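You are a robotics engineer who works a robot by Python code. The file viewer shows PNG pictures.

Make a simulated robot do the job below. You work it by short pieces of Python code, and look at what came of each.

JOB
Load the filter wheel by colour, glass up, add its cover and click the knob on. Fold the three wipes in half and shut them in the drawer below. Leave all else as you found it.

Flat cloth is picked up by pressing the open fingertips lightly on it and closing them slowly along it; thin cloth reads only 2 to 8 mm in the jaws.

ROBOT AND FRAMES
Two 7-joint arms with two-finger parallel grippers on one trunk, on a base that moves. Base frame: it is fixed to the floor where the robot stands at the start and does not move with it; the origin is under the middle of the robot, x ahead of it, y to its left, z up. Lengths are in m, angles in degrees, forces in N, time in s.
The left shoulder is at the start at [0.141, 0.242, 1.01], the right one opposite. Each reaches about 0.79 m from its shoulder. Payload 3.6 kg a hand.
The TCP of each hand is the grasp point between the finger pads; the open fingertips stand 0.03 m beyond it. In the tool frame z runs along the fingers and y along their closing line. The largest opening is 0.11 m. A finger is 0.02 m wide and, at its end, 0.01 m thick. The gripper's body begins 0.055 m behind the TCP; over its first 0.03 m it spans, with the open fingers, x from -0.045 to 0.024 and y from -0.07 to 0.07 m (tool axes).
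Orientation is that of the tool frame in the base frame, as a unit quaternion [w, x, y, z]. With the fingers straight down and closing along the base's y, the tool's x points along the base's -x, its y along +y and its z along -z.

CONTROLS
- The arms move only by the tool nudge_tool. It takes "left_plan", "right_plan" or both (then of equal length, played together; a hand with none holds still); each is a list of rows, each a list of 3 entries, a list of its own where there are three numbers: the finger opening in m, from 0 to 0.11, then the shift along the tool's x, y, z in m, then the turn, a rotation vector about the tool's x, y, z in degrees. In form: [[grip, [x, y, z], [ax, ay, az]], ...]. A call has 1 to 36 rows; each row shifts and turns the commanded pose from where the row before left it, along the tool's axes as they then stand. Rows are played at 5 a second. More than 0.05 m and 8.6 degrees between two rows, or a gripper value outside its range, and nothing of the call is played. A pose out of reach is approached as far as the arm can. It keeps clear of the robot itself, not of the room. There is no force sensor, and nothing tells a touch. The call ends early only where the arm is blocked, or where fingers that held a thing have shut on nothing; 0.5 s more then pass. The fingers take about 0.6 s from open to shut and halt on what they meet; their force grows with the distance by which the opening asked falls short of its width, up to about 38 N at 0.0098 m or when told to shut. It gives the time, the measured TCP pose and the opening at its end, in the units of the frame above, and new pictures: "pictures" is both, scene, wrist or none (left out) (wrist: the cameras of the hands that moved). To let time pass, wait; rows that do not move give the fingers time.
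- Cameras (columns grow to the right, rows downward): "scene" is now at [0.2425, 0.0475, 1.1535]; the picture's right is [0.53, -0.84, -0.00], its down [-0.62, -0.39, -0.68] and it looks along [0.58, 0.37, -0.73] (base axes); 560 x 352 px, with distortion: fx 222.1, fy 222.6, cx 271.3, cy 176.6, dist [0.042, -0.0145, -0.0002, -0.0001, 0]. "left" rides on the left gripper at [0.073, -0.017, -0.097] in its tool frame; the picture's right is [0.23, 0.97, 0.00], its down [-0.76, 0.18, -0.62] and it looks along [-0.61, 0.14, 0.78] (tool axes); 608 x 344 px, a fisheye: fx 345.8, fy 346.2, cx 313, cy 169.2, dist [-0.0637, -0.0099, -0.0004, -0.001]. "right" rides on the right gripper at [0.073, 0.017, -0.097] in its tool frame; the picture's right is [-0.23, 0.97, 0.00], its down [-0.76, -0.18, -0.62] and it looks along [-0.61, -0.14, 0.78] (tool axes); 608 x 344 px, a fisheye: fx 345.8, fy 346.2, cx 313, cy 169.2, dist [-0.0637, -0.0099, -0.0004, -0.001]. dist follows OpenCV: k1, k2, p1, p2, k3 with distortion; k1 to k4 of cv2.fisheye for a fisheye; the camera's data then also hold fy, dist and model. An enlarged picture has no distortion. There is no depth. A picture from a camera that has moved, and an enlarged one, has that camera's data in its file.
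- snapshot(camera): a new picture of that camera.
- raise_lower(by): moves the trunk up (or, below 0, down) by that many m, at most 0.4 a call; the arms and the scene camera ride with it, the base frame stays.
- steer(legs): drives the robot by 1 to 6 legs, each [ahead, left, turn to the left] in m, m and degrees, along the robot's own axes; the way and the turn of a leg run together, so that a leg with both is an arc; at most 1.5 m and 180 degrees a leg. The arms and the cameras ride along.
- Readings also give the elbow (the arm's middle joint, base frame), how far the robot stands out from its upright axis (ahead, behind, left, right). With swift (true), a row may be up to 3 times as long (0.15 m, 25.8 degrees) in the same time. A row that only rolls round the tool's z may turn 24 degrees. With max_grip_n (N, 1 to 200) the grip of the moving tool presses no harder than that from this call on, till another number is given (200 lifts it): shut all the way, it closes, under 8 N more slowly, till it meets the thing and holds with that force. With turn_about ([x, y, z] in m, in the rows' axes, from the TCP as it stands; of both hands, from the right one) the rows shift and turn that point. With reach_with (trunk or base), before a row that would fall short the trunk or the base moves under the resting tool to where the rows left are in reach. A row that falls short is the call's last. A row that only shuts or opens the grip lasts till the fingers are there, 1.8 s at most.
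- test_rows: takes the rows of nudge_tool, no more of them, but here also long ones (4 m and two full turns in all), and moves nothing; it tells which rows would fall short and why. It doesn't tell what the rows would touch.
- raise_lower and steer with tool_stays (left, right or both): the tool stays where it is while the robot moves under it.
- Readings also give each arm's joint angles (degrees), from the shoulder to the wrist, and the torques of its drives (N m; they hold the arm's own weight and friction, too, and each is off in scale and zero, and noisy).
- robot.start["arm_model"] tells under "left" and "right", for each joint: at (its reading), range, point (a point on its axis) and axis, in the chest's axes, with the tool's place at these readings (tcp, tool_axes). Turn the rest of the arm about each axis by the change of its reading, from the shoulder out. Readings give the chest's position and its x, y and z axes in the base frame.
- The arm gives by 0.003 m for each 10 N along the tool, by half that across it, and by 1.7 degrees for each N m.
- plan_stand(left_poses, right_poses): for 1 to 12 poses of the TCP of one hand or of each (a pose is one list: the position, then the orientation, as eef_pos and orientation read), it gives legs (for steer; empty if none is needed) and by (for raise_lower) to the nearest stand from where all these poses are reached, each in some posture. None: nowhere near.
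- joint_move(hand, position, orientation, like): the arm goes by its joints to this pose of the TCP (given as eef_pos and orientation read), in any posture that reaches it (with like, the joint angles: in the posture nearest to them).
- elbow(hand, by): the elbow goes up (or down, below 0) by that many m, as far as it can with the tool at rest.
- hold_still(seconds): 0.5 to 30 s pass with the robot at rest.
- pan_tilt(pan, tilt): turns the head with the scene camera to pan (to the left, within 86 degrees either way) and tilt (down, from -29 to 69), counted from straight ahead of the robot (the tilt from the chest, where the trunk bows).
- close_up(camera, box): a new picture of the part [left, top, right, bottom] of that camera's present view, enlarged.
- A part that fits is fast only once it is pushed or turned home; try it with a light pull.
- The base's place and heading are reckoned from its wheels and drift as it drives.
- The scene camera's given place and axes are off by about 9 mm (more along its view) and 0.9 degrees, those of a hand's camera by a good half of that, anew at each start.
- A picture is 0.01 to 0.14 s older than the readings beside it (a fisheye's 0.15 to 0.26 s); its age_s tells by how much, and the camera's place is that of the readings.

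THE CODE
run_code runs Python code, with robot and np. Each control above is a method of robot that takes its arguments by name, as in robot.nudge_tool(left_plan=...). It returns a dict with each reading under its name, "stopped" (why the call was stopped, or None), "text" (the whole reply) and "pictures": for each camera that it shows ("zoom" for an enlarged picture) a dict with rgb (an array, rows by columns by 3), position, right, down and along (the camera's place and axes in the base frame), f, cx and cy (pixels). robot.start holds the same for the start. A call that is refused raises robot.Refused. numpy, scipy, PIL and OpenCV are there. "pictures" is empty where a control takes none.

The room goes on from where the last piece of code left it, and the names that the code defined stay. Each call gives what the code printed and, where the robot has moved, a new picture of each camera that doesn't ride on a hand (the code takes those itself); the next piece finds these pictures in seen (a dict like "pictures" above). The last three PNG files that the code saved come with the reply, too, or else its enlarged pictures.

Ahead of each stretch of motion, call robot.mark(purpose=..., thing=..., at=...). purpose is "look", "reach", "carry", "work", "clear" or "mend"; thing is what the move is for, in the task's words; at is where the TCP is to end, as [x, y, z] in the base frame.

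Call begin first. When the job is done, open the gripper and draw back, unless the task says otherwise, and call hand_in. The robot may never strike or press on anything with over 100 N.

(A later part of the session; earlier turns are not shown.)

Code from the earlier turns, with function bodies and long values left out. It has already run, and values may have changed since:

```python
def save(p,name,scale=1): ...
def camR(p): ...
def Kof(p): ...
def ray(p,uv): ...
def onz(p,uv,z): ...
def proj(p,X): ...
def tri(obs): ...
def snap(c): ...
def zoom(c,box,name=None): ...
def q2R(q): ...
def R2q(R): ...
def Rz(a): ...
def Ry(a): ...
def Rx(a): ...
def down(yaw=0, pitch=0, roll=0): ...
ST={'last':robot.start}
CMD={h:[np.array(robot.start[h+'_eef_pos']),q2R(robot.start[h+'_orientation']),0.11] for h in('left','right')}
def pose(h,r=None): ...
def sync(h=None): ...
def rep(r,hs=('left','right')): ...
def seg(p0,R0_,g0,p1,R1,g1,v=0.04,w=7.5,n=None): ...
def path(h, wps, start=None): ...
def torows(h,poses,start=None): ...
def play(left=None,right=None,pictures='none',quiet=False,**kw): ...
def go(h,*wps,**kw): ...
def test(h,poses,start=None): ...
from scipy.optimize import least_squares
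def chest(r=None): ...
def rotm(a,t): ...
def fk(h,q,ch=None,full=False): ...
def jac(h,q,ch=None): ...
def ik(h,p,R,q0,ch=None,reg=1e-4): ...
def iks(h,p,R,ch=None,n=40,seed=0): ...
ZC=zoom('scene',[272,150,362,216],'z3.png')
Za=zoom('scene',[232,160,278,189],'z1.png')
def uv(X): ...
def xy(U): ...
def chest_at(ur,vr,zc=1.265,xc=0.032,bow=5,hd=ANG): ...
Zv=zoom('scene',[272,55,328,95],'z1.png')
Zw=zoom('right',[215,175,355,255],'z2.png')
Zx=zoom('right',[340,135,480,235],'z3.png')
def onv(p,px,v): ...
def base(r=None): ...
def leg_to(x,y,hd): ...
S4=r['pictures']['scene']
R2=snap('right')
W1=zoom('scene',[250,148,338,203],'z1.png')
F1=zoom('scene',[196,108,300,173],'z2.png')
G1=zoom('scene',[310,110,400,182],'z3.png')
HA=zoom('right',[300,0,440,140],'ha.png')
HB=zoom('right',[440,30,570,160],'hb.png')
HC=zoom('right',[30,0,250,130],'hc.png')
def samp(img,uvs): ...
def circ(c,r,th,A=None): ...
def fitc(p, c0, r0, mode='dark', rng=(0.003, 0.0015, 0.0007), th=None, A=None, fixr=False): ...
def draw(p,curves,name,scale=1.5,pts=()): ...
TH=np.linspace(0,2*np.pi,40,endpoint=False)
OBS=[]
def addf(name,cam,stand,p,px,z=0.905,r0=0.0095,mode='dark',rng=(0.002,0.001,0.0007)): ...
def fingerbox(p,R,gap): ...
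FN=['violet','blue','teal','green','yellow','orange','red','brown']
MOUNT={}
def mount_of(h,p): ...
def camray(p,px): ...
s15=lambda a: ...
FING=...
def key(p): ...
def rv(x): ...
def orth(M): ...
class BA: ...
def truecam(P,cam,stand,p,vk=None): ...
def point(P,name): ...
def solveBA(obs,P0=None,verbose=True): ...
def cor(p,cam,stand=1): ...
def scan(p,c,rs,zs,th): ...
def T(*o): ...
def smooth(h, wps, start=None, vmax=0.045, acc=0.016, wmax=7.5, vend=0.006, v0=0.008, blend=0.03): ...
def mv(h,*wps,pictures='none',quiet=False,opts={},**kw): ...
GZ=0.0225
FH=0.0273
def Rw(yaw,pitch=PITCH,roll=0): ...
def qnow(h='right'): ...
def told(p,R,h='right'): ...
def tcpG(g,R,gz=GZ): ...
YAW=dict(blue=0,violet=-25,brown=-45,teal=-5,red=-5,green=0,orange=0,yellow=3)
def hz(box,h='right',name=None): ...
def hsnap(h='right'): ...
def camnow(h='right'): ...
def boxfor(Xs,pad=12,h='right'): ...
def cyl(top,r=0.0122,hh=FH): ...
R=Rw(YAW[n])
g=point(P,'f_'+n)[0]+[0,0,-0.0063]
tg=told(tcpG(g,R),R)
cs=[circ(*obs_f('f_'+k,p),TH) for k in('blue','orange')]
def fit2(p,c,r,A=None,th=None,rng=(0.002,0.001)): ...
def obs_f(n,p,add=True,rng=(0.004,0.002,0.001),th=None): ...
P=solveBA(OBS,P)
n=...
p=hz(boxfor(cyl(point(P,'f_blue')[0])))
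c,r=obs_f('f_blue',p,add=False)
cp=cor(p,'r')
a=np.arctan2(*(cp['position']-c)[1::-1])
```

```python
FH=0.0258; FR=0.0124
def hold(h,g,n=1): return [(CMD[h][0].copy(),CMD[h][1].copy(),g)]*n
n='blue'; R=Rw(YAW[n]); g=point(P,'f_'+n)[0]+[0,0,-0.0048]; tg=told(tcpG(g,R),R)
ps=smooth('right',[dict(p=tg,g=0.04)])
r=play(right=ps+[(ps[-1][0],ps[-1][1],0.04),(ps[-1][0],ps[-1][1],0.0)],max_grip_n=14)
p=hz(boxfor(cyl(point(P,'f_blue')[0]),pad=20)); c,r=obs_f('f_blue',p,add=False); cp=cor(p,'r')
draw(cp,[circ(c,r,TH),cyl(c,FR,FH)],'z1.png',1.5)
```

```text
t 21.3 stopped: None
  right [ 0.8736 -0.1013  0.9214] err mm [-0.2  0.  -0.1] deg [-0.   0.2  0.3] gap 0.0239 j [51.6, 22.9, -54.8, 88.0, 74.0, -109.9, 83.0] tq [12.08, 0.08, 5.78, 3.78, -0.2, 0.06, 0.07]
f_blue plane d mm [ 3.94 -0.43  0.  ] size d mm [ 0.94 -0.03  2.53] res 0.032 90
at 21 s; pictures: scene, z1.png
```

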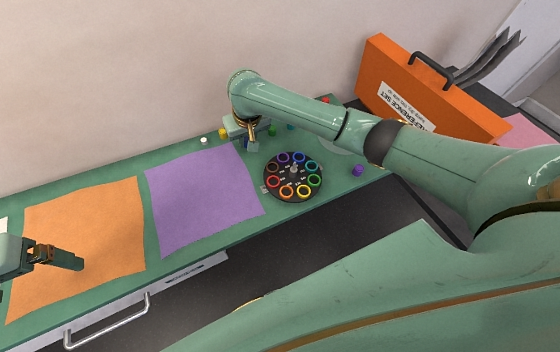

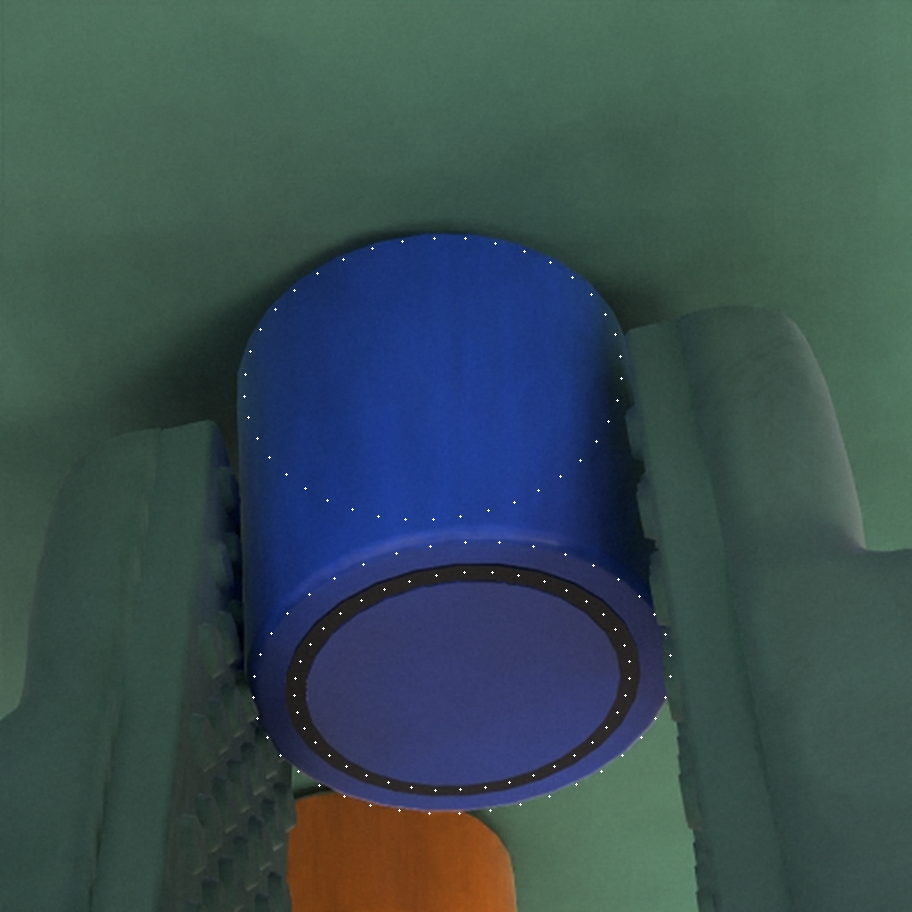

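```python
for k in('green','teal'):
    p=hz(boxfor(cyl(point(P,'f_'+k)[0]))); obs_f('f_'+k,p,add=False)
p=hz(boxfor(cyl(point(P,'f_blue')[0]),pad=20)); cp=cor(p,'r'); print(p['position'],p['along'],p['age_s']); print(camnow()['position'],camnow()['along'])
c,r=obs_f('f_blue',p,add=False)
save(hsnap(),'r.png',1.5)
```

```text
f_green plane d mm [ 3.94 -2.04  0.  ] size d mm [0.75 0.64 2.43] res 0.036 90
f_teal plane d mm [ 3.75 -3.41  0.  ] size d mm [0.87 0.54 2.17] res 0.059 90
[ 0.7765 -0.1049  0.9959] [ 0.7988  0.0271 -0.601 ] 0.216
[ 0.7765 -0.1049  0.9961] [ 0.7992  0.0267 -0.6005]
f_blue plane d mm [ 3.94 -0.43  0.  ] size d mm [ 0.94 -0.02  2.54] res 0.027 90
at 21 s; pictures: r.png
```

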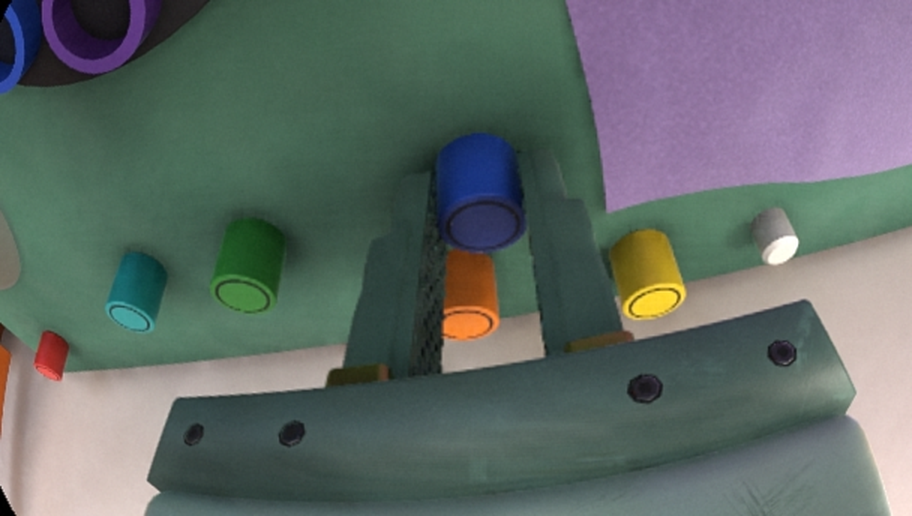

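```python
import inspect
LOOSE={key(o[3]) for o in OBS if o[1]=='r'}
def solveBA(obs,P0=None,verbose=True):
    init={'s':(np.zeros(6),[.006]*3+[.01]*3),'r':(np.zeros(6),[.004]*3+[.006]*3),'dq':(np.zeros(7),[.003]*7),'drv':(np.zeros(3),[.005,.005,.006]),
      'ks':([0.],[.003]),'kr':([0.],[.003]),
      'zf':([0.905],[1]),'zr':([0.903],[1]),'rf':([0.00975],[1]),'rr':([0.0132],[1]),'pw':([0.01],[0.0007]),'wh':(np.r_[xy([0.692,-0.346,0])[:2],0.058,np.radians(12)],[1]*4)}
    for n,cam,st,p,c,r in obs:
        if n.startswith('f_') and n not in init: init[n]=(c[:2],[1,1])
        elif n[:2] not in('f_','r_') and n not in init: init[n]=(np.r_[c,r],[1]*4)
        init[('v',key(p))]=(np.zeros(6),([.002]*3+[.002]*3 if key(p) in LOOSE else [.0003]*3+[.0015]*3) if cam=='r' else [.001]*3+[.002]*3)
    ks=list(init); sz=[len(init[k][0]) for k in ks]; ix=np.r_[0,np.cumsum(sz)]
    xp=np.concatenate([np.array(init[k][0],float) for k in ks]); sg=np.concatenate([np.array(init[k][1],float) for k in ks])
    x0=np.concatenate([np.array(P0[k] if P0 and k in P0 else init[k][0],float) for k in ks])
    un=lambda x:{k:x[ix[i]:ix[i+1]] for i,k in enumerate(ks)}
    pre=[(n,cam,st,p,key(p),orth(camR(p)).T@(c-p['position']),r) for n,cam,st,p,c,r in obs]
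    def f(x,ret=False):
        P=un(x);res=[];cache={}
        for n,cam,st,p,k,cc,r in pre:
            if k not in cache: cache[k]=truecam(P,cam,st,p)
            o,R=cache[k]; X,rad=point(P,n); m=R.T@(X-o); kk=1+P['k'+cam][0]; m[:2]*=kk; dm=np.linalg.norm(m); dc=np.linalg.norm(cc)
            sa=np.hypot(0.0002,0.00008/dm); sr=0.003 if cam=='r' and dm<0.3 else 0.012
            res.append(np.r_[(m/dm-cc/dc)/sa,((rad*kk/dm)/(r/dc)-1)/sr])
        mo,mR=MOUNT['right']; o=mo+mR@P['r'][:3];R=mR@rv(P['r'][3:]);fr=[]
        for v,sx,y in FING['right']:
            m=R.T@(np.array([sx*P['pw'][0],y,0.03])-o); m[:2]*=1+P['kr'][0]; fr.append((m/np.linalg.norm(m)-v)/0.003)
        if ret: return np.array(res),np.array(fr)
        return np.r_[np.ravel(res),np.ravel(fr),(x-xp)/sg]
    s=least_squares(f,x0,x_scale=0.001,max_nfev=12); P=un(s.x)
    cov=np.linalg.pinv(s.jac.T@s.jac); SD=un(np.sqrt(np.diag(cov)))
    if verbose:
        a,b=f(s.x,True); print('rms',np.sqrt((a**2).mean(0)),'fing',np.sqrt((b**2).mean()),s.status)
        for k in ['s','r','ks','kr','dq','drv','zf','zr','rf','rr','pw','wh']: print(k,np.round(P[k]*1e3,2),'+-',np.round(SD[k]*1e3,2))
        for k in P:
            if isinstance(k,tuple): print('  view',np.round(k[1][:3],3),np.round(P[k]*1e3,2))
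        for o,e in zip(obs,a):
            if np.abs(e).max()>3: print('  big',o[:3],np.round(e,1))
    return P
for k in('green','teal','yellow'):
    p=hz(boxfor(cyl(point(P,'f_'+k)[0]))); obs_f('f_'+k,p,rng=(0.006,0.003,0.002,0.001))
P=solveBA(OBS,P)
for n in FN: print(n,uv(point(P,'f_'+n)[0]),uv(point(P,'r_'+n)[0]))
def held(guess=None,show=None):
    # top centre of the held filter in the tool frame, by ring size
    pr,Rr=pose('right'); top=pr+GZ*Rr[:,2]+[0,0,0.0048] if guess is None else pr+Rr@guess
    p=hz(boxfor(cyl(top),pad=18)); cp=cor(p,'r'); c,r,res,k,_,_=fit2(cp,top,P['rf'][0],rng=(0.005,0.003,0.002,0.001))
    o=cp['position']; X=o+(c-o)*P['rf'][0]/r
    mo,mR=MOUNT['right']; ot=mo+mR@P['r'][:3]; Rt=mR@rv(P['r'][3:]); t=ot+Rt@(camR(cp).T@(X-o))
    a=np.arctan2(*(o-X)[1::-1]); b=scan(cp,X,[FR],X[2]+np.arange(-0.029,-0.021,0.0001),a+np.linspace(-1.1,1.1,30))[0]
    print('held top in tool mm',np.round(t*1e3,2),'res',round(res*1e3,3),k,'height seen',round((X[2]-b[1])*1e3,1))
    if show: draw(cp,[circ(X,P['rf'][0],TH),cyl(X,FR,FH)],show,1.5)
    return t,X,cp
t,X,cp=held(show='z1.png'); print('nominal',np.round((np.array([0,0,GZ])+R.T@[0,0,0.0048])*1e3,2))
```

```text
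f_green plane d mm [ 3.94 -2.04  0.  ] size d mm [0.76 0.64 2.42] res 0.035 90
f_teal plane d mm [ 3.75 -3.4   0.  ] size d mm [0.81 0.62 2.22] res 0.058 90
f_yellow plane d mm [5.58 1.83 0.  ] size d mm [0.15 0.58 2.95] res 0.059 90
rms [0.1992 0.1785 0.0691 0.428 ] fing 0.29218805879071813 2
s [-10.78  -1.3    0.8   -6.73   8.47 -15.33] +- [2.13 1.97 2.95 2.01 2.95 3.1 ]
r [-3.09 -0.91 -4.71  3.3  -1.49  3.74] +- [0.67 0.61 0.78 3.64 3.7  2.9 ]
ks [1.12] +- [2.68]
kr [-0.78] +- [2.32]
dq [-1.95  1.09 -3.23 -1.63 -0.28 -1.29 -0.77] +- [2.55 2.58 2.33 2.49 2.67 2.6  2.73]
drv [-0.95 -1.14  0.83] +- [2.22 2.03 1.91]
zf [905.12] +- [1.54]
zr [904.] +- [1.54]
rf [9.65] +- [0.05]
rr [13.1] +- [0.07]
pw [9.51] +- [0.26]
wh [ 741.98 -201.78   57.04  228.13] +- [1.3  1.7  0.28 3.77]
  view [ 0.148 -0.014  1.43 ] [ 0.27 -0.19 -0.29 -0.25  0.18  0.07]
  view [ 0.119 -0.032  1.395] [-0.1   0.14  0.05 -0.21 -0.07 -0.14]
  view [ 0.308 -0.263  1.116] [-0.83 -0.01 -0.25  4.69 -1.86  0.44]
  view [ 0.446 -0.082  1.395] [ 0.12  0.34  0.33 -0.15  0.32  0.32]
  view [ 0.679 -0.268  1.116] [-0.02  0.28  0.17 -2.59  1.29  0.69]
  view [ 0.776 -0.105  1.025] [ 0.44  0.8   2.72 -1.2  -0.46 -0.46]
  view [ 0.776 -0.105  0.996] [-0.02 -0.05 -0.07 -0.96  0.2  -0.17]
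violet [ 0.6276 -0.5197  0.9051] [ 0.7415 -0.3493  0.904 ]
blue [ 0.839  -0.28    0.9051] [ 0.7256 -0.3899  0.904 ]
teal [ 0.8524 -0.4314  0.9051] [ 0.6856 -0.4075  0.904 ]
green [ 0.8511 -0.3667  0.9051] [ 0.6449 -0.3916  0.904 ]
yellow [ 0.8987 -0.2282  0.9051] [ 0.6274 -0.3516  0.904 ]
orange [ 0.8903 -0.2978  0.9051] [ 0.6433 -0.3109  0.904 ]
red [ 0.8954 -0.5797  0.9051] [ 0.6833 -0.2934  0.904 ]
brown [ 0.6391 -0.6147  0.9051] [ 0.7239 -0.3093  0.904 ]
held top in tool mm [-2.99 -0.35 15.25] res 0.03 90 height seen 25.0
nominal [-1.24  0.   17.86]
at 21 s; pictures: z1.png
```

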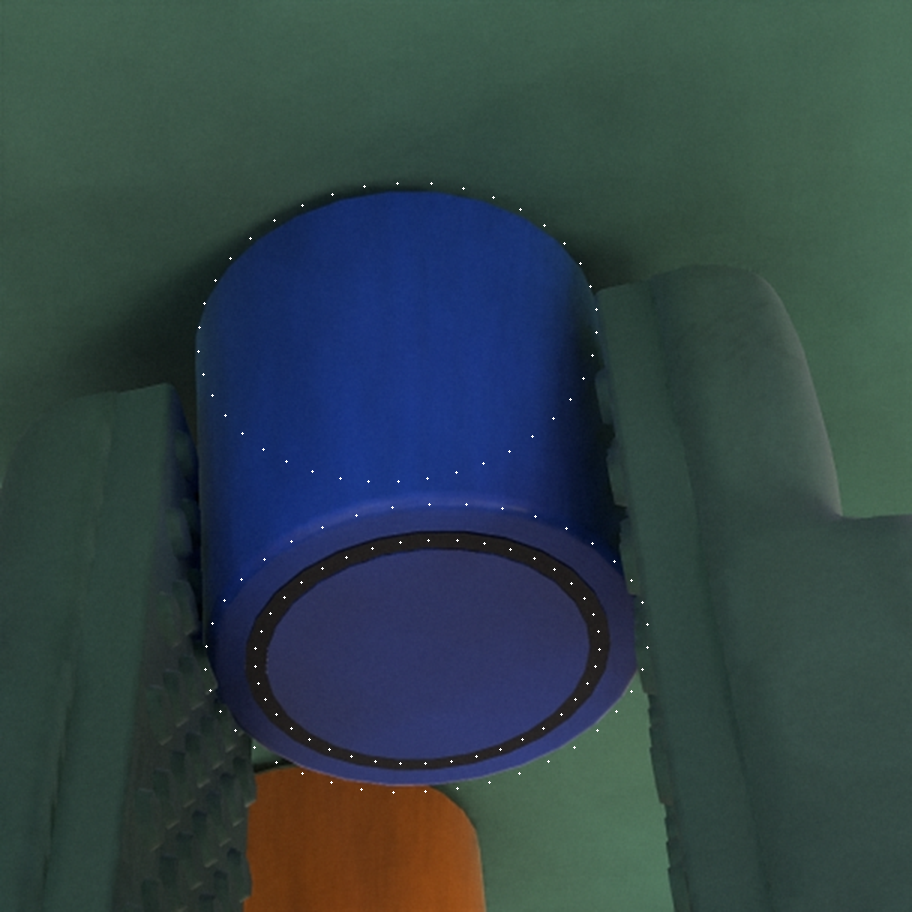

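```python
def rest(ps,n=2): return ps+[ps[-1]]*n
def hover_pose(n,t,R,gap=0.004):
    top=point(P,'r_'+n)[0]+[0,0,gap+FH]; return told(top-R@t,R)
def align(n,t,others=(),show='z1.png'):
    t,X,cp=held(t)
    c0,rad=point(P,'r_'+n)
    p=hz(boxfor(np.vstack([cyl(X),circ(c0,0.018,TH)]),pad=8)); cp=cor(p,'r'); o=cp['position']
    a=np.arctan2(*(o-c0)[1::-1]); ds=[]
    th=a+np.linspace(-1.35,1.35,70)
    c,r,res,k=fitc(cp,c0,rad,'up',(0.003,0.0015,0.0007,0.0004),th=th,fixr=True); print('own ring d',np.round(uv(c-c0)*1e3,2),round(res*1e3,3),k)
    cur=[circ(c,r,TH),cyl(X,FR,FH)]
    for m in others:
        q=hz(boxfor(circ(point(P,'r_'+m)[0],0.018,TH),pad=6)); obs_f('r_'+m,q)
    if show: draw(cp,cur,show,1.5)
    print('filter - ring (u,v) mm',np.round(uv(X-c)[:2]*1e3,2),'bottom above rim',round((X[2]-FH-c[2])*1e3,2))
    return t,X,c
R=Rw(0); hp=hover_pose('blue',t,R); p0=CMD['right'][0]
robot.mark(purpose='carry',thing='blue filter',at=(hp-[0,0,0.012]).tolist())
r=play(right=rest(smooth('right',[dict(p=p0+[0,0,0.05]),dict(p=hp+[0,0,0.022],R=R),dict(p=hp)])))
t,X,c=align('blue',t,others=('violet','teal','brown'))
save(hsnap(),'r.png',1.5)
```

```text
t 23.2 stopped: None
  right [ 0.7846 -0.2326  0.9494] err mm [ 0.  -0.7 -0.3] deg [0.  0.1 0.3] gap 0.0239 j [37.8, 50.5, -47.3, 121.4, 83.1, -112.1, 89.8] tq [7.92, 7.44, 5.85, 3.22, -0.2, 0.0, 0.09]
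held top in tool mm [-2.93 -0.39 15.18] res 0.026 90 height seen 25.0
own ring d [-1.19 -0.83  0.  ] 0.041 70
r_violet plane d mm [-1.3  -1.13  0.  ] size d mm [-0.37 -0.93 -0.92] res 0.019 90
r_teal plane d mm [-1.01 -0.57  0.  ] size d mm [-0.27 -0.93 -1.33] res 0.027 90
r_brown plane d mm [-1.14 -1.45  0.  ] size d mm [-0.18 -0.86 -1.11] res 0.032 90
filter - ring (u,v) mm [0.85 0.17] bottom above rim 3.53
at 23 s; pictures: scene, z1.png, r.png
```

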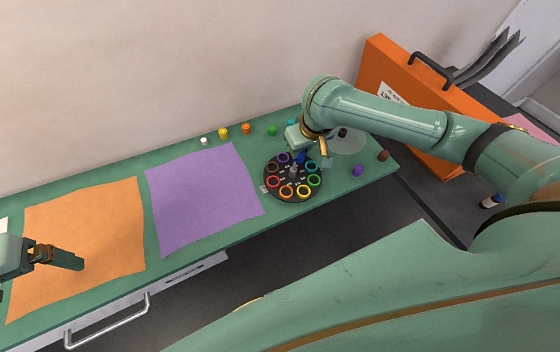

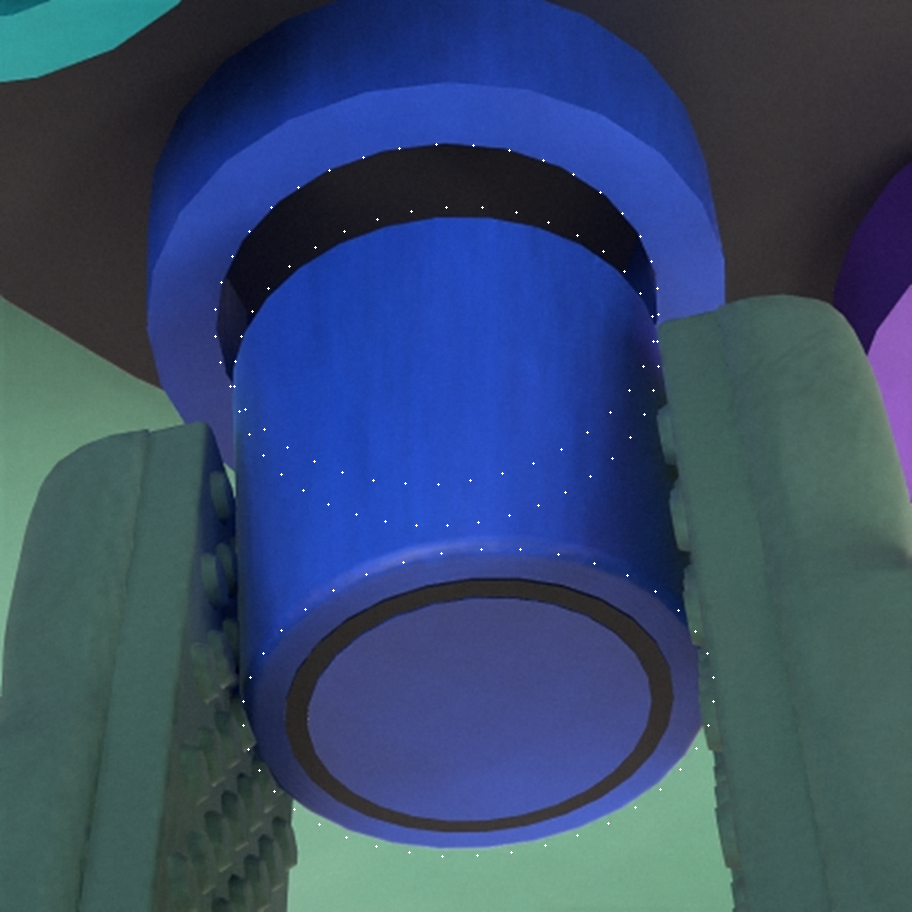

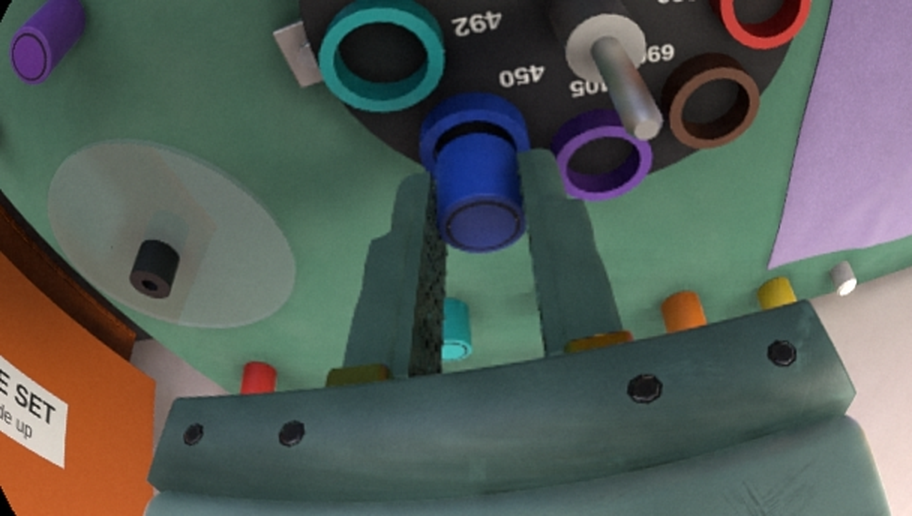

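```python
for k in('f_violet','r_red'):
    p=hz(boxfor(circ(point(P,k)[0],0.018,TH),pad=6)); obs_f(k,p)
P=solveBA(OBS,P)
t,X,c=align('blue',t)
```

```text
f_violet plane d mm [-0.71  0.97  0.  ] size d mm [-0.59 -1.01 -1.65] res 0.094 90
r_red plane d mm [-0.77 -1.55  0.  ] size d mm [-0.2  -0.84 -1.06] res 0.028 90
rms [0.1832 0.1973 0.0639 0.3878] fing 0.29423285550184214 2
s [ -8.82  -1.2    0.57  -7.01   7.86 -14.7 ] +- [1.78 1.92 2.43 1.95 2.64 2.64]
r [-3.53 -0.84 -4.8   3.72  1.09  4.04] +- [0.61 0.6  0.76 3.55 3.31 2.88]
ks [0.68] +- [2.66]
kr [-0.14] +- [2.07]
dq [-3.88  3.53 -2.06 -2.23 -0.42 -1.36 -1.18] +- [2.3  2.33 2.14 2.37 2.66 2.6  2.69]
drv [-2.34 -1.57  0.82] +- [1.76 1.82 1.84]
zf [903.41] +- [1.3]
zr [902.31] +- [1.3]
rf [9.69] +- [0.03]
rr [13.14] +- [0.04]
pw [9.51] +- [0.26]
wh [ 742.01 -204.02   57.24  227.59] +- [1.25 1.29 0.17 2.99]
  view [ 0.148 -0.014  1.43 ] [ 0.21 -0.1  -0.16 -0.19 -0.02  0.07]
  view [ 0.119 -0.032  1.395] [-0.07  0.19  0.03 -0.08 -0.09  0.13]
  view [ 0.308 -0.263  1.116] [-0.94 -0.63 -0.87  5.12 -2.63  0.3 ]
  view [ 0.446 -0.082  1.395] [ 0.08  0.15  0.21 -0.29  0.52  0.06]
  view [ 0.679 -0.268  1.116] [-0.41 -1.02 -0.56 -1.61  0.74  0.31]
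  view [ 0.776 -0.105  1.025] [ 0.4   0.57  2.46 -1.14 -0.61 -0.54]
  view [ 0.776 -0.105  0.996] [ 0.02 -0.13 -0.29 -0.87  0.9  -0.59]
  view [ 0.687 -0.236  1.024] [-0.02  0.14  0.26 -0.84  0.07  0.97]
held top in tool mm [-3.25 -0.49 15.53] res 0.023 90 height seen 25.3
own ring d [-0.02 -0.04  0.  ] 0.027 70
filter - ring (u,v) mm [0.13 0.35] bottom above rim 4.74
at 23 s; pictures: z1.png
```

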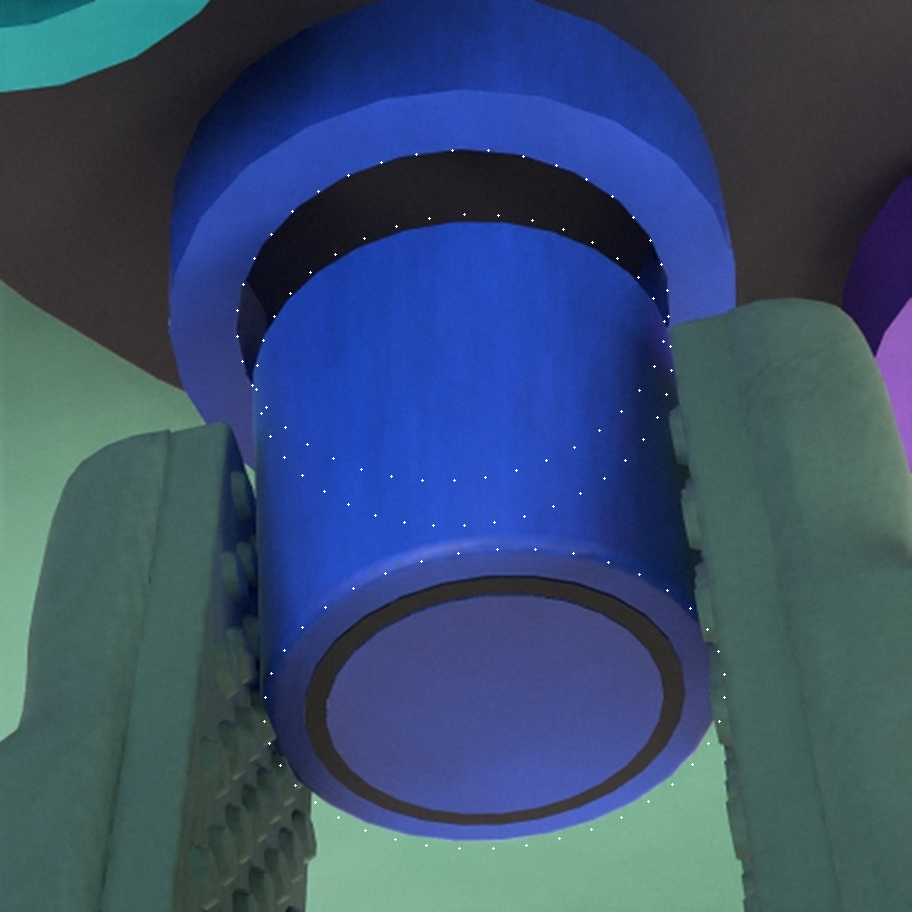

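```python
def insert(X,c,depth=0.0083):
    d=c-X; above=X[2]-FH-c[2]; p0=CMD['right'][0].copy()
    a=p0+[d[0],d[1],-(above-0.0015)]; b=p0+[d[0],d[1],-(above+depth)]
    return smooth('right',[dict(p=a,v=0.003,b=0),dict(p=b,v=0.004)],opts0=None) if False else smooth('right',[dict(p=a,v=0.003,b=0),dict(p=b,v=0.004)],v0=0.003,vend=0.003)
r=play(right=rest(insert(X,c),1))
t2,X2,c2=align('blue',t)
```

```text
t 24.9 stopped: None
  right [ 0.7849 -0.2325  0.9391] err mm [ 0.4 -0.3  2.5] deg [-0.2 -0.4  0.1] gap 0.0236 j [36.5, 50.0, -47.6, 120.6, 80.3, -110.5, 88.7] tq [6.19, 5.4, 3.35, 2.41, 0.31, 0.17, 0.14]
held top in tool mm [-2.91 -0.44 15.07] res 0.044 90 height seen 27.9
own ring d [1.04 0.17 0.  ] 0.087 68
filter - ring (u,v) mm [-0.97  0.19] bottom above rim -5.34
at 25 s; pictures: scene, z1.png
```

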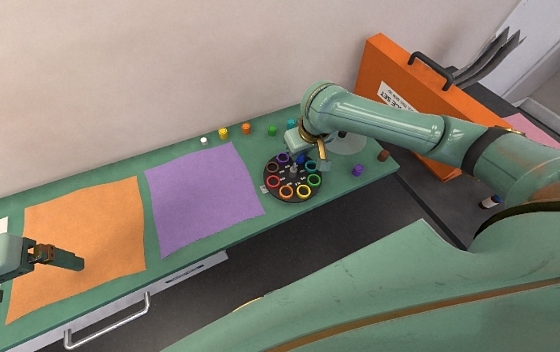

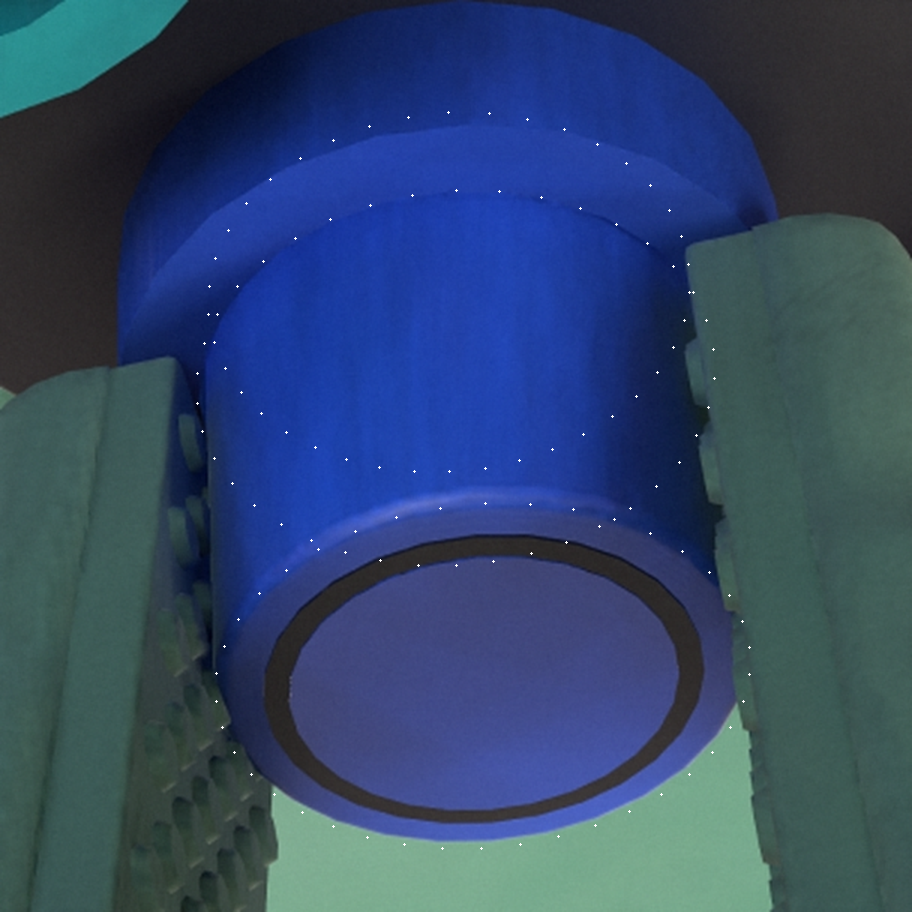

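```python
def force(tq0,h='right',at=None):
    q=qnow(h); J=jac(h,q); d=np.array(ST['last'][h+'_joint torques'])-np.array(tq0)
    if at is not None:
        l=np.array(at)-fk(h,q)[0]; Jp=J[:3]+np.cross(J[3:].T,l).T
    else: Jp=J[:3]
    W=np.array([1/.4,1/.4,1/.25,1/.2,1/.08,1/.05,1/.04])
    F=np.linalg.lstsq(-Jp.T*W[:,None],d*W,rcond=None)[0]; return uv(F)
print('force on hand (u,v,z)',force([7.92,7.44,5.85,3.22,-0.2,0.0,0.09],at=X2-[0,0,0.02]))
for m in ('violet','teal','brown'):
    q=hz(boxfor(circ(point(P,'r_'+m)[0],0.018,TH),pad=6),name='z2.png' if m=='teal' else None); obs_f('r_'+m,q,add=False)
q=hz(boxfor(circ(point(P,'r_teal')[0],0.02,TH),pad=10)); cq=cor(q,'r'); c=point(P,'r_teal')[0]; a=np.arctan2(*(cq['position']-c)[1::-1])
print('floor',scan(cq,c,[P['rr'][0]],c[2]+np.arange(-0.014,-0.003,0.0001),a+np.pi+np.linspace(-0.9,0.9,40)),c)
save(q,'z2.png',1.5)
Zs=zoom('scene',[275,135,335,180],'z3.png')
```

```text
force on hand (u,v,z) [ 0.3888 -1.1243  6.4653]
r_violet plane d mm [1.07 0.29 0.  ] size d mm [ 1.47  0.37 -0.35] res 0.05 90
r_teal plane d mm [1.28 0.25 0.  ] size d mm [1.04 0.37 0.4 ] res 0.03 90
r_brown plane d mm [0.9  0.17 0.  ] size d mm [ 1.48  0.52 -0.59] res 0.042 90
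floor [[21.905   0.8949  0.0131]
 [20.2701  0.8948  0.0131]
 [19.877   0.8946  0.0131]] [ 0.7549 -0.2598  0.9023]
at 25 s; pictures: z2.png, z3.png
```

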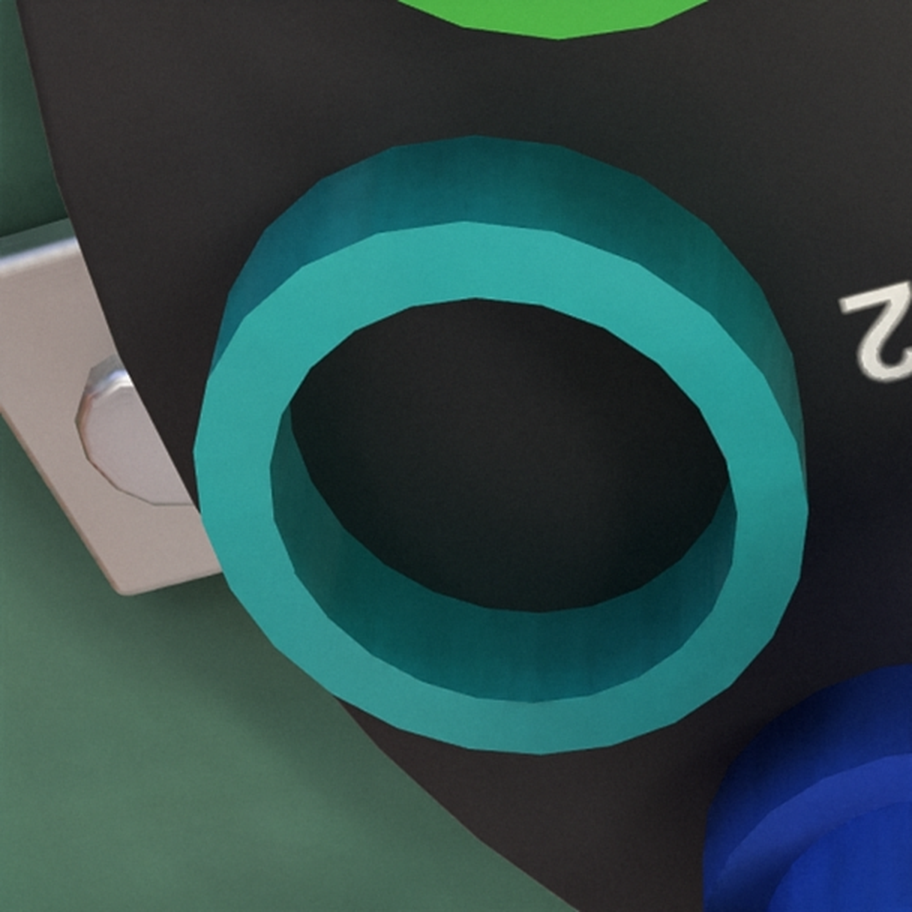

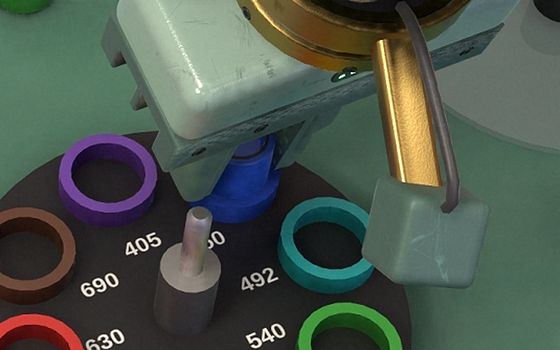

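```python
cHA,cHB,cHC,cR2=[cor(p,'r') for p in(HA,HB,HC,R2)]; cZx,cZw=cor(Zx,'r',0),cor(Zw,'r',0)
cW1,cF1,cG1,cS4=[cor(p,'s') for p in(W1,F1,G1,S4)]; cZv,cZa,cZC=[cor(p,'s',0) for p in(Zv,Za,ZC)]
T((cHB,(196.5,335.5)),(cF1,(189.5,179)),(cZa,(302,227)))
hub=T((cG1,(226,100)),(cHC,(460,404)),(cZw,(388,400)),(cZv,(79,45)))
T((cW1,(285,91)),(cZx,(323,453))); T((cW1,(277.5,135)),(cZx,(303,374)))
for p in (cHC,cZw,cZv,cG1):
    print('cover rim',scan(p,hub,np.arange(0.070,0.080,0.0003),np.arange(0.872,0.884,0.0003),np.linspace(0,6.28,60))[0])
for nm,p in (('violet',cZw),('brown',cZw),('blue',cZx),('teal',cHA)):
    c=point(P,'f_'+nm)[0]; a=np.arctan2(*(p['position']-c)[1::-1])
    print(nm,scan(p,c,[0.0124],np.arange(0.870,0.882,0.0001),a+np.linspace(-1.2,1.2,40))[0],c[2])
q=hz(boxfor(cyl(point(P,'f_violet')[0]),pad=6),name='z1.png')
save(Zw,'z2.png',2)
```

```text
[ 0.8702 -0.2432  0.8805] [0.0, 0.0005, 0.0005]
[ 0.7582 -0.5619  0.8996] [0.0, 0.0002, 0.0001, 0.0002]
[ 0.6846 -0.353   0.9502] [0.0001, 0.0001]
[ 0.6839 -0.3526  0.9206] [0.0, 0.0]
cover rim [11.7943  0.881   0.0748]
cover rim [5.714  0.8804 0.0751]
cover rim [2.767  0.8807 0.0754]
cover rim [10.0093  0.881   0.0751]
violet [14.1601  0.8772  0.0124] 0.9034094916659534
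brown [13.3738  0.8773  0.0124] 0.9034094916659534
blue [13.3237  0.8775  0.0124] 0.9034094916659534
teal [21.0905  0.8771  0.0124] 0.9034094916659534
at 25 s; pictures: z1.png, z2.png
```

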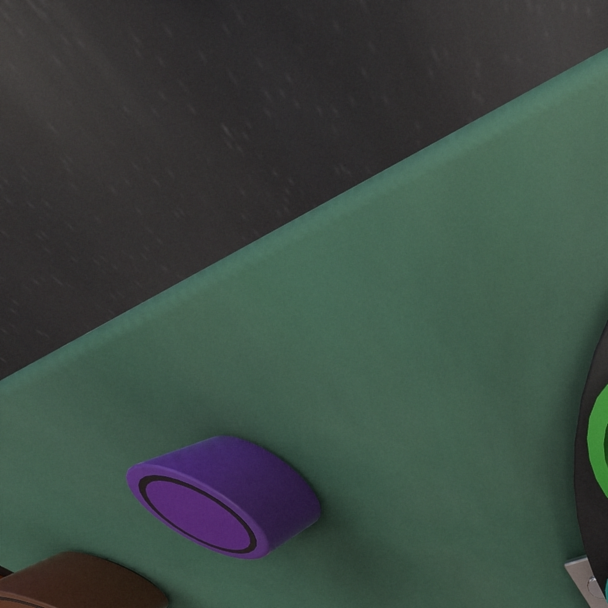

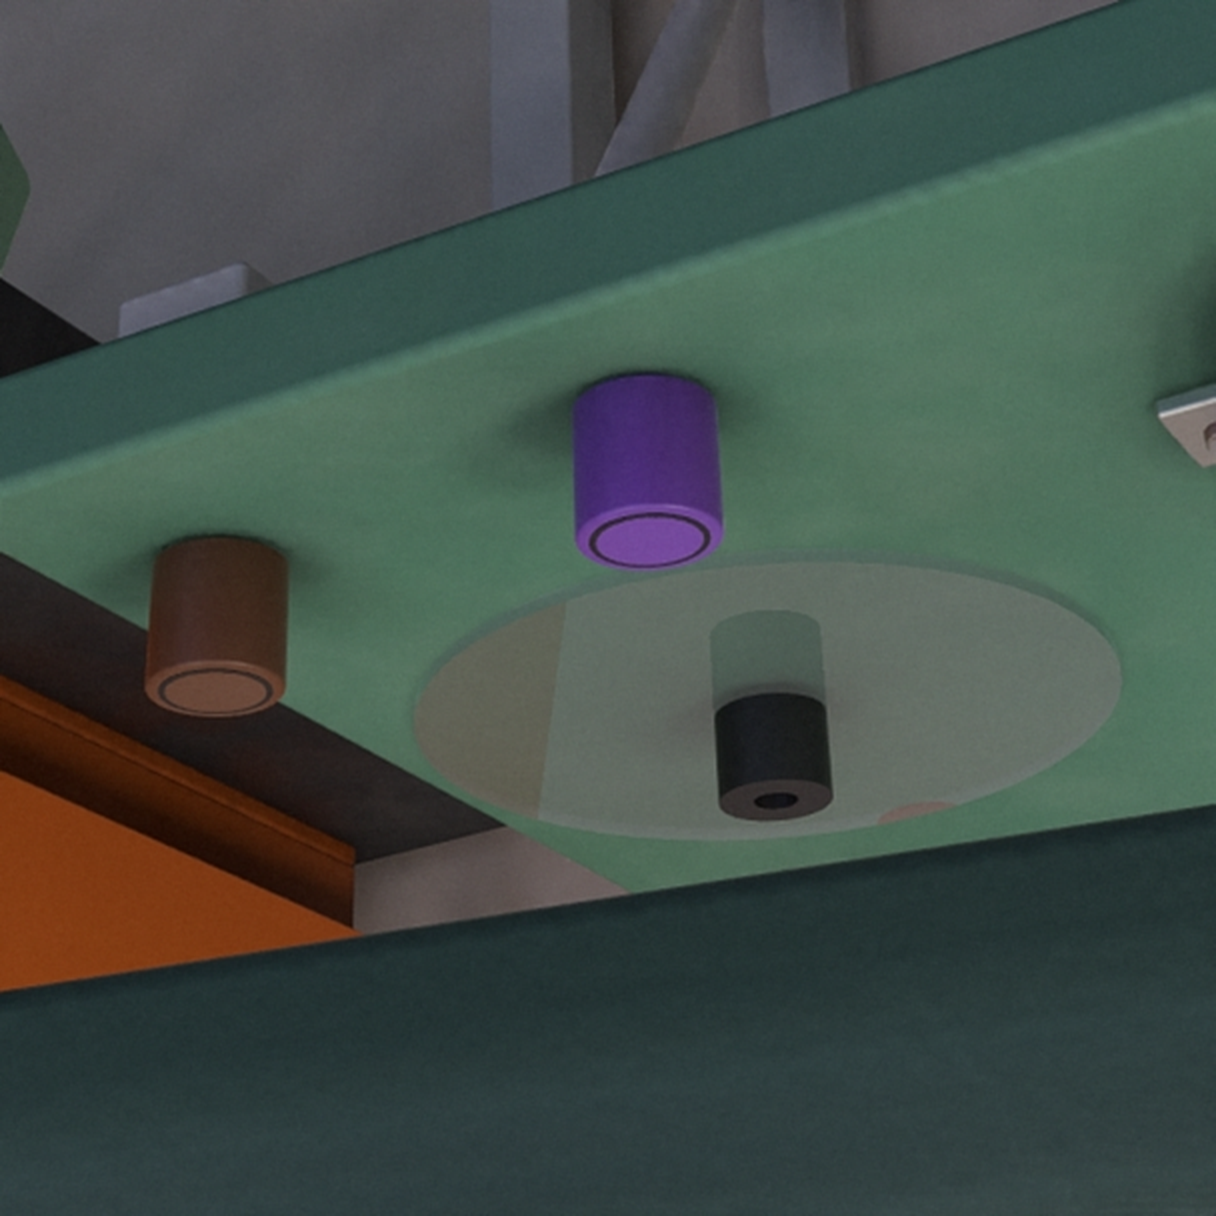

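```python
robot.mark(purpose='work',thing='blue filter',at=(CMD['right'][0]-[0,0,0.003]).tolist())
r=play(right=rest(smooth('right',[dict(d=xy([0.0006,0,-0.003]),v=0.002)],v0=0.002,vend=0.002),2))
t2,X2,c2=align('blue',t)
print('force on hand (u,v,z)',force([7.92,7.44,5.85,3.22,-0.2,0.0,0.09],at=X2-[0,0,0.02]),X2)
for m in ('violet','teal'):
    q=hz(boxfor(circ(point(P,'r_'+m)[0],0.018,TH),pad=6)); obs_f('r_'+m,q,add=False)
```

```text
t 25.7 stopped: None
  right [ 0.7849 -0.2326  0.9391] err mm [-0.2 -0.5  5.5] deg [-0.1 -0.3  0.3] gap 0.0236 j [36.5, 50.0, -47.5, 120.4, 80.4, -110.2, 88.3] tq [4.71, 6.3, 2.39, 1.18, 0.17, 0.19, 0.11]
held top in tool mm [-2.93 -0.45 15.1 ] res 0.042 90 height seen 28.2
own ring d [1.12 0.05 0.  ] 0.136 69
filter - ring (u,v) mm [-0.92  0.26] bottom above rim -5.35
force on hand (u,v,z) [-1.7214 -0.9836 12.0132] [ 0.7907 -0.234   0.9228]
r_violet plane d mm [1.43 0.37 0.  ] size d mm [1.36 0.35 0.07] res 0.038 90
r_teal plane d mm [1.25 0.25 0.  ] size d mm [ 1.26  0.24 -0.02] res 0.03 90
at 26 s; pictures: scene, z1.png
```

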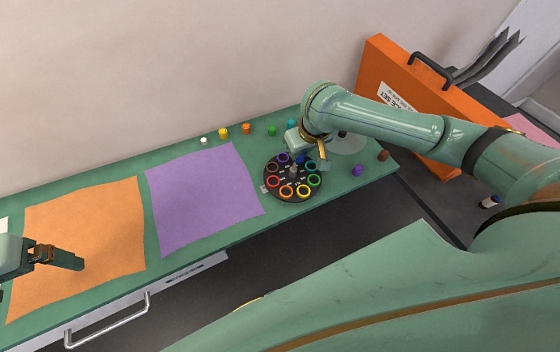

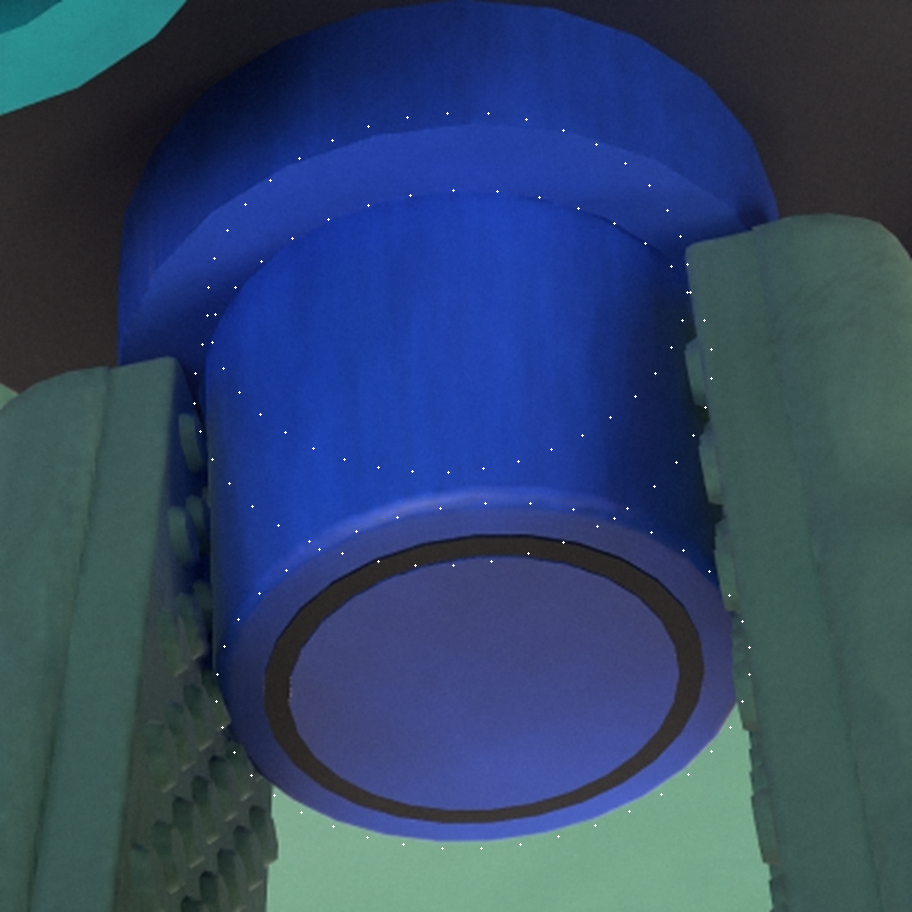

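```python
robot.mark(purpose='clear',thing='blue filter',at=(CMD['right'][0]+[0,0,0.006]).tolist())
p0=CMD['right'][0].copy();R=CMD['right'][1]
r=play(right=[(p0+[0,0,0.003],R,0.0),(p0+[0,0,0.0055],R,0.0),(p0+[0,0,0.0055],R,0.034),(p0+[0,0,0.0055],R,0.034)])
t2,X2,c2=align('blue',t); print(X2)
for m in ('violet','teal'):
    q=hz(boxfor(circ(point(P,'r_'+m)[0],0.018,TH),pad=6)); obs_f('r_'+m,q,add=False)
```

```text
t 26.8 stopped: None
  right [ 0.7853 -0.2325  0.9387] err mm [ 0.2 -0.4 -0.4] deg [-0.1 -0.1  0.2] gap 0.0338 j [36.6, 50.0, -47.6, 120.4, 80.6, -110.4, 88.5] tq [7.67, 6.19, 5.88, 2.98, -0.17, 0.01, 0.11]
held top in tool mm [-19.04  -3.53  40.14] res 0.163 89 height seen 25.8
own ring d [1.01 0.2  0.  ] 0.054 70
filter - ring (u,v) mm [21.38 -3.06] bottom above rim -25.88
[ 0.8131 -0.2325  0.9022]
r_violet plane d mm [1.28 0.28 0.  ] size d mm [0.82 0.18 0.41] res 0.052 90
r_teal plane d mm [1.06 0.22 0.  ] size d mm [0.94 0.28 0.19] res 0.03 90
at 27 s; pictures: scene, z1.png
```

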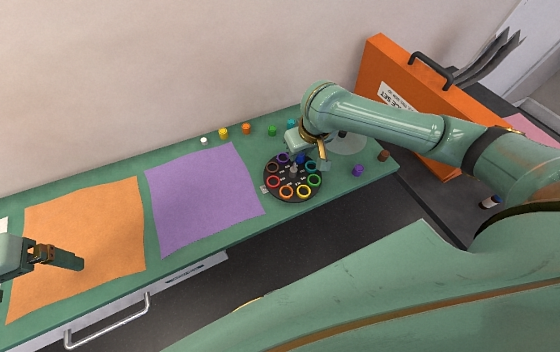

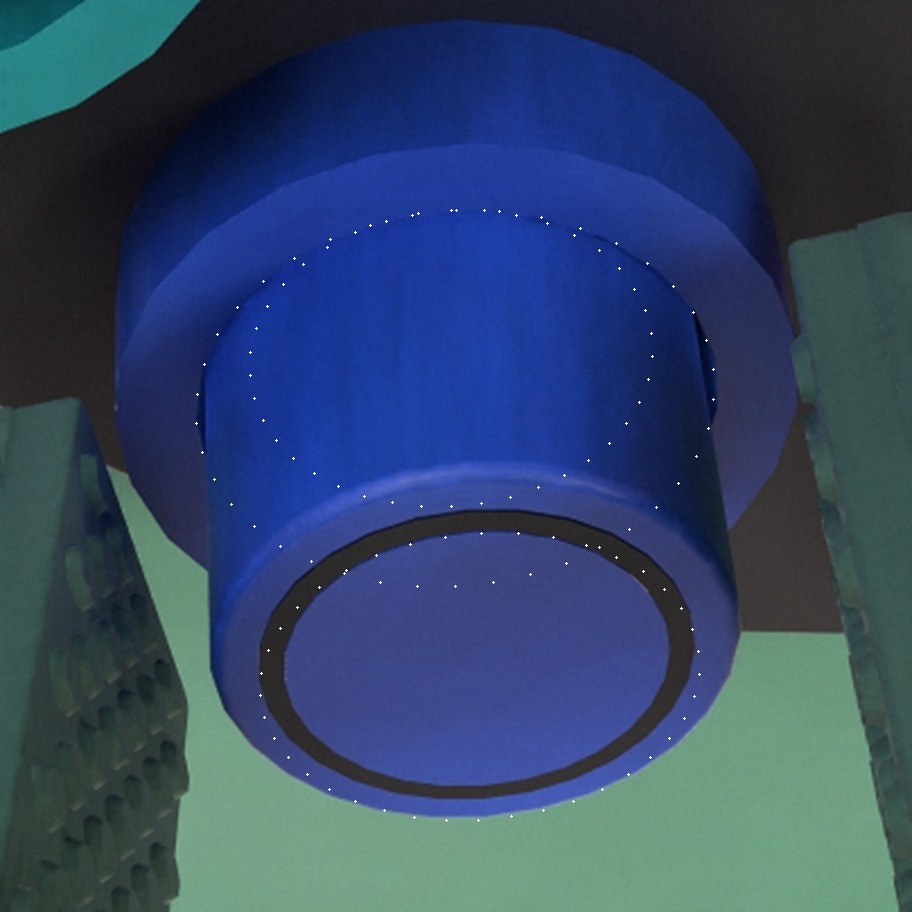

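```python
def seated(n,show=None):
    c0=point(P,'r_'+n)[0]; top=c0+[0,0,0.0172]
    p=hz(boxfor(np.vstack([circ(top,0.013,TH),circ(c0,0.018,TH)]),pad=8)); cp=cor(p,'r'); o=cp['position']
    c,r,res,k,_,_=fit2(cp,top,P['rf'][0],rng=(0.003,0.002,0.001)); X=o+(c-o)*P['rf'][0]/r
    print(n,'top vs ring (u,v,z) mm',np.round(uv(X-c0)*1e3,1),'res',round(res*1e3,3))
    if show: draw(cp,[circ(X,P['rf'][0],TH)],show,1.5)
    return X
X=seated('blue','z1.png');print(X)
```

```text
blue top vs ring (u,v,z) mm [ 0.4  0.2 17.4] res 0.027
[ 0.7909 -0.234   0.9197]
at 27 s; pictures: z1.png
```

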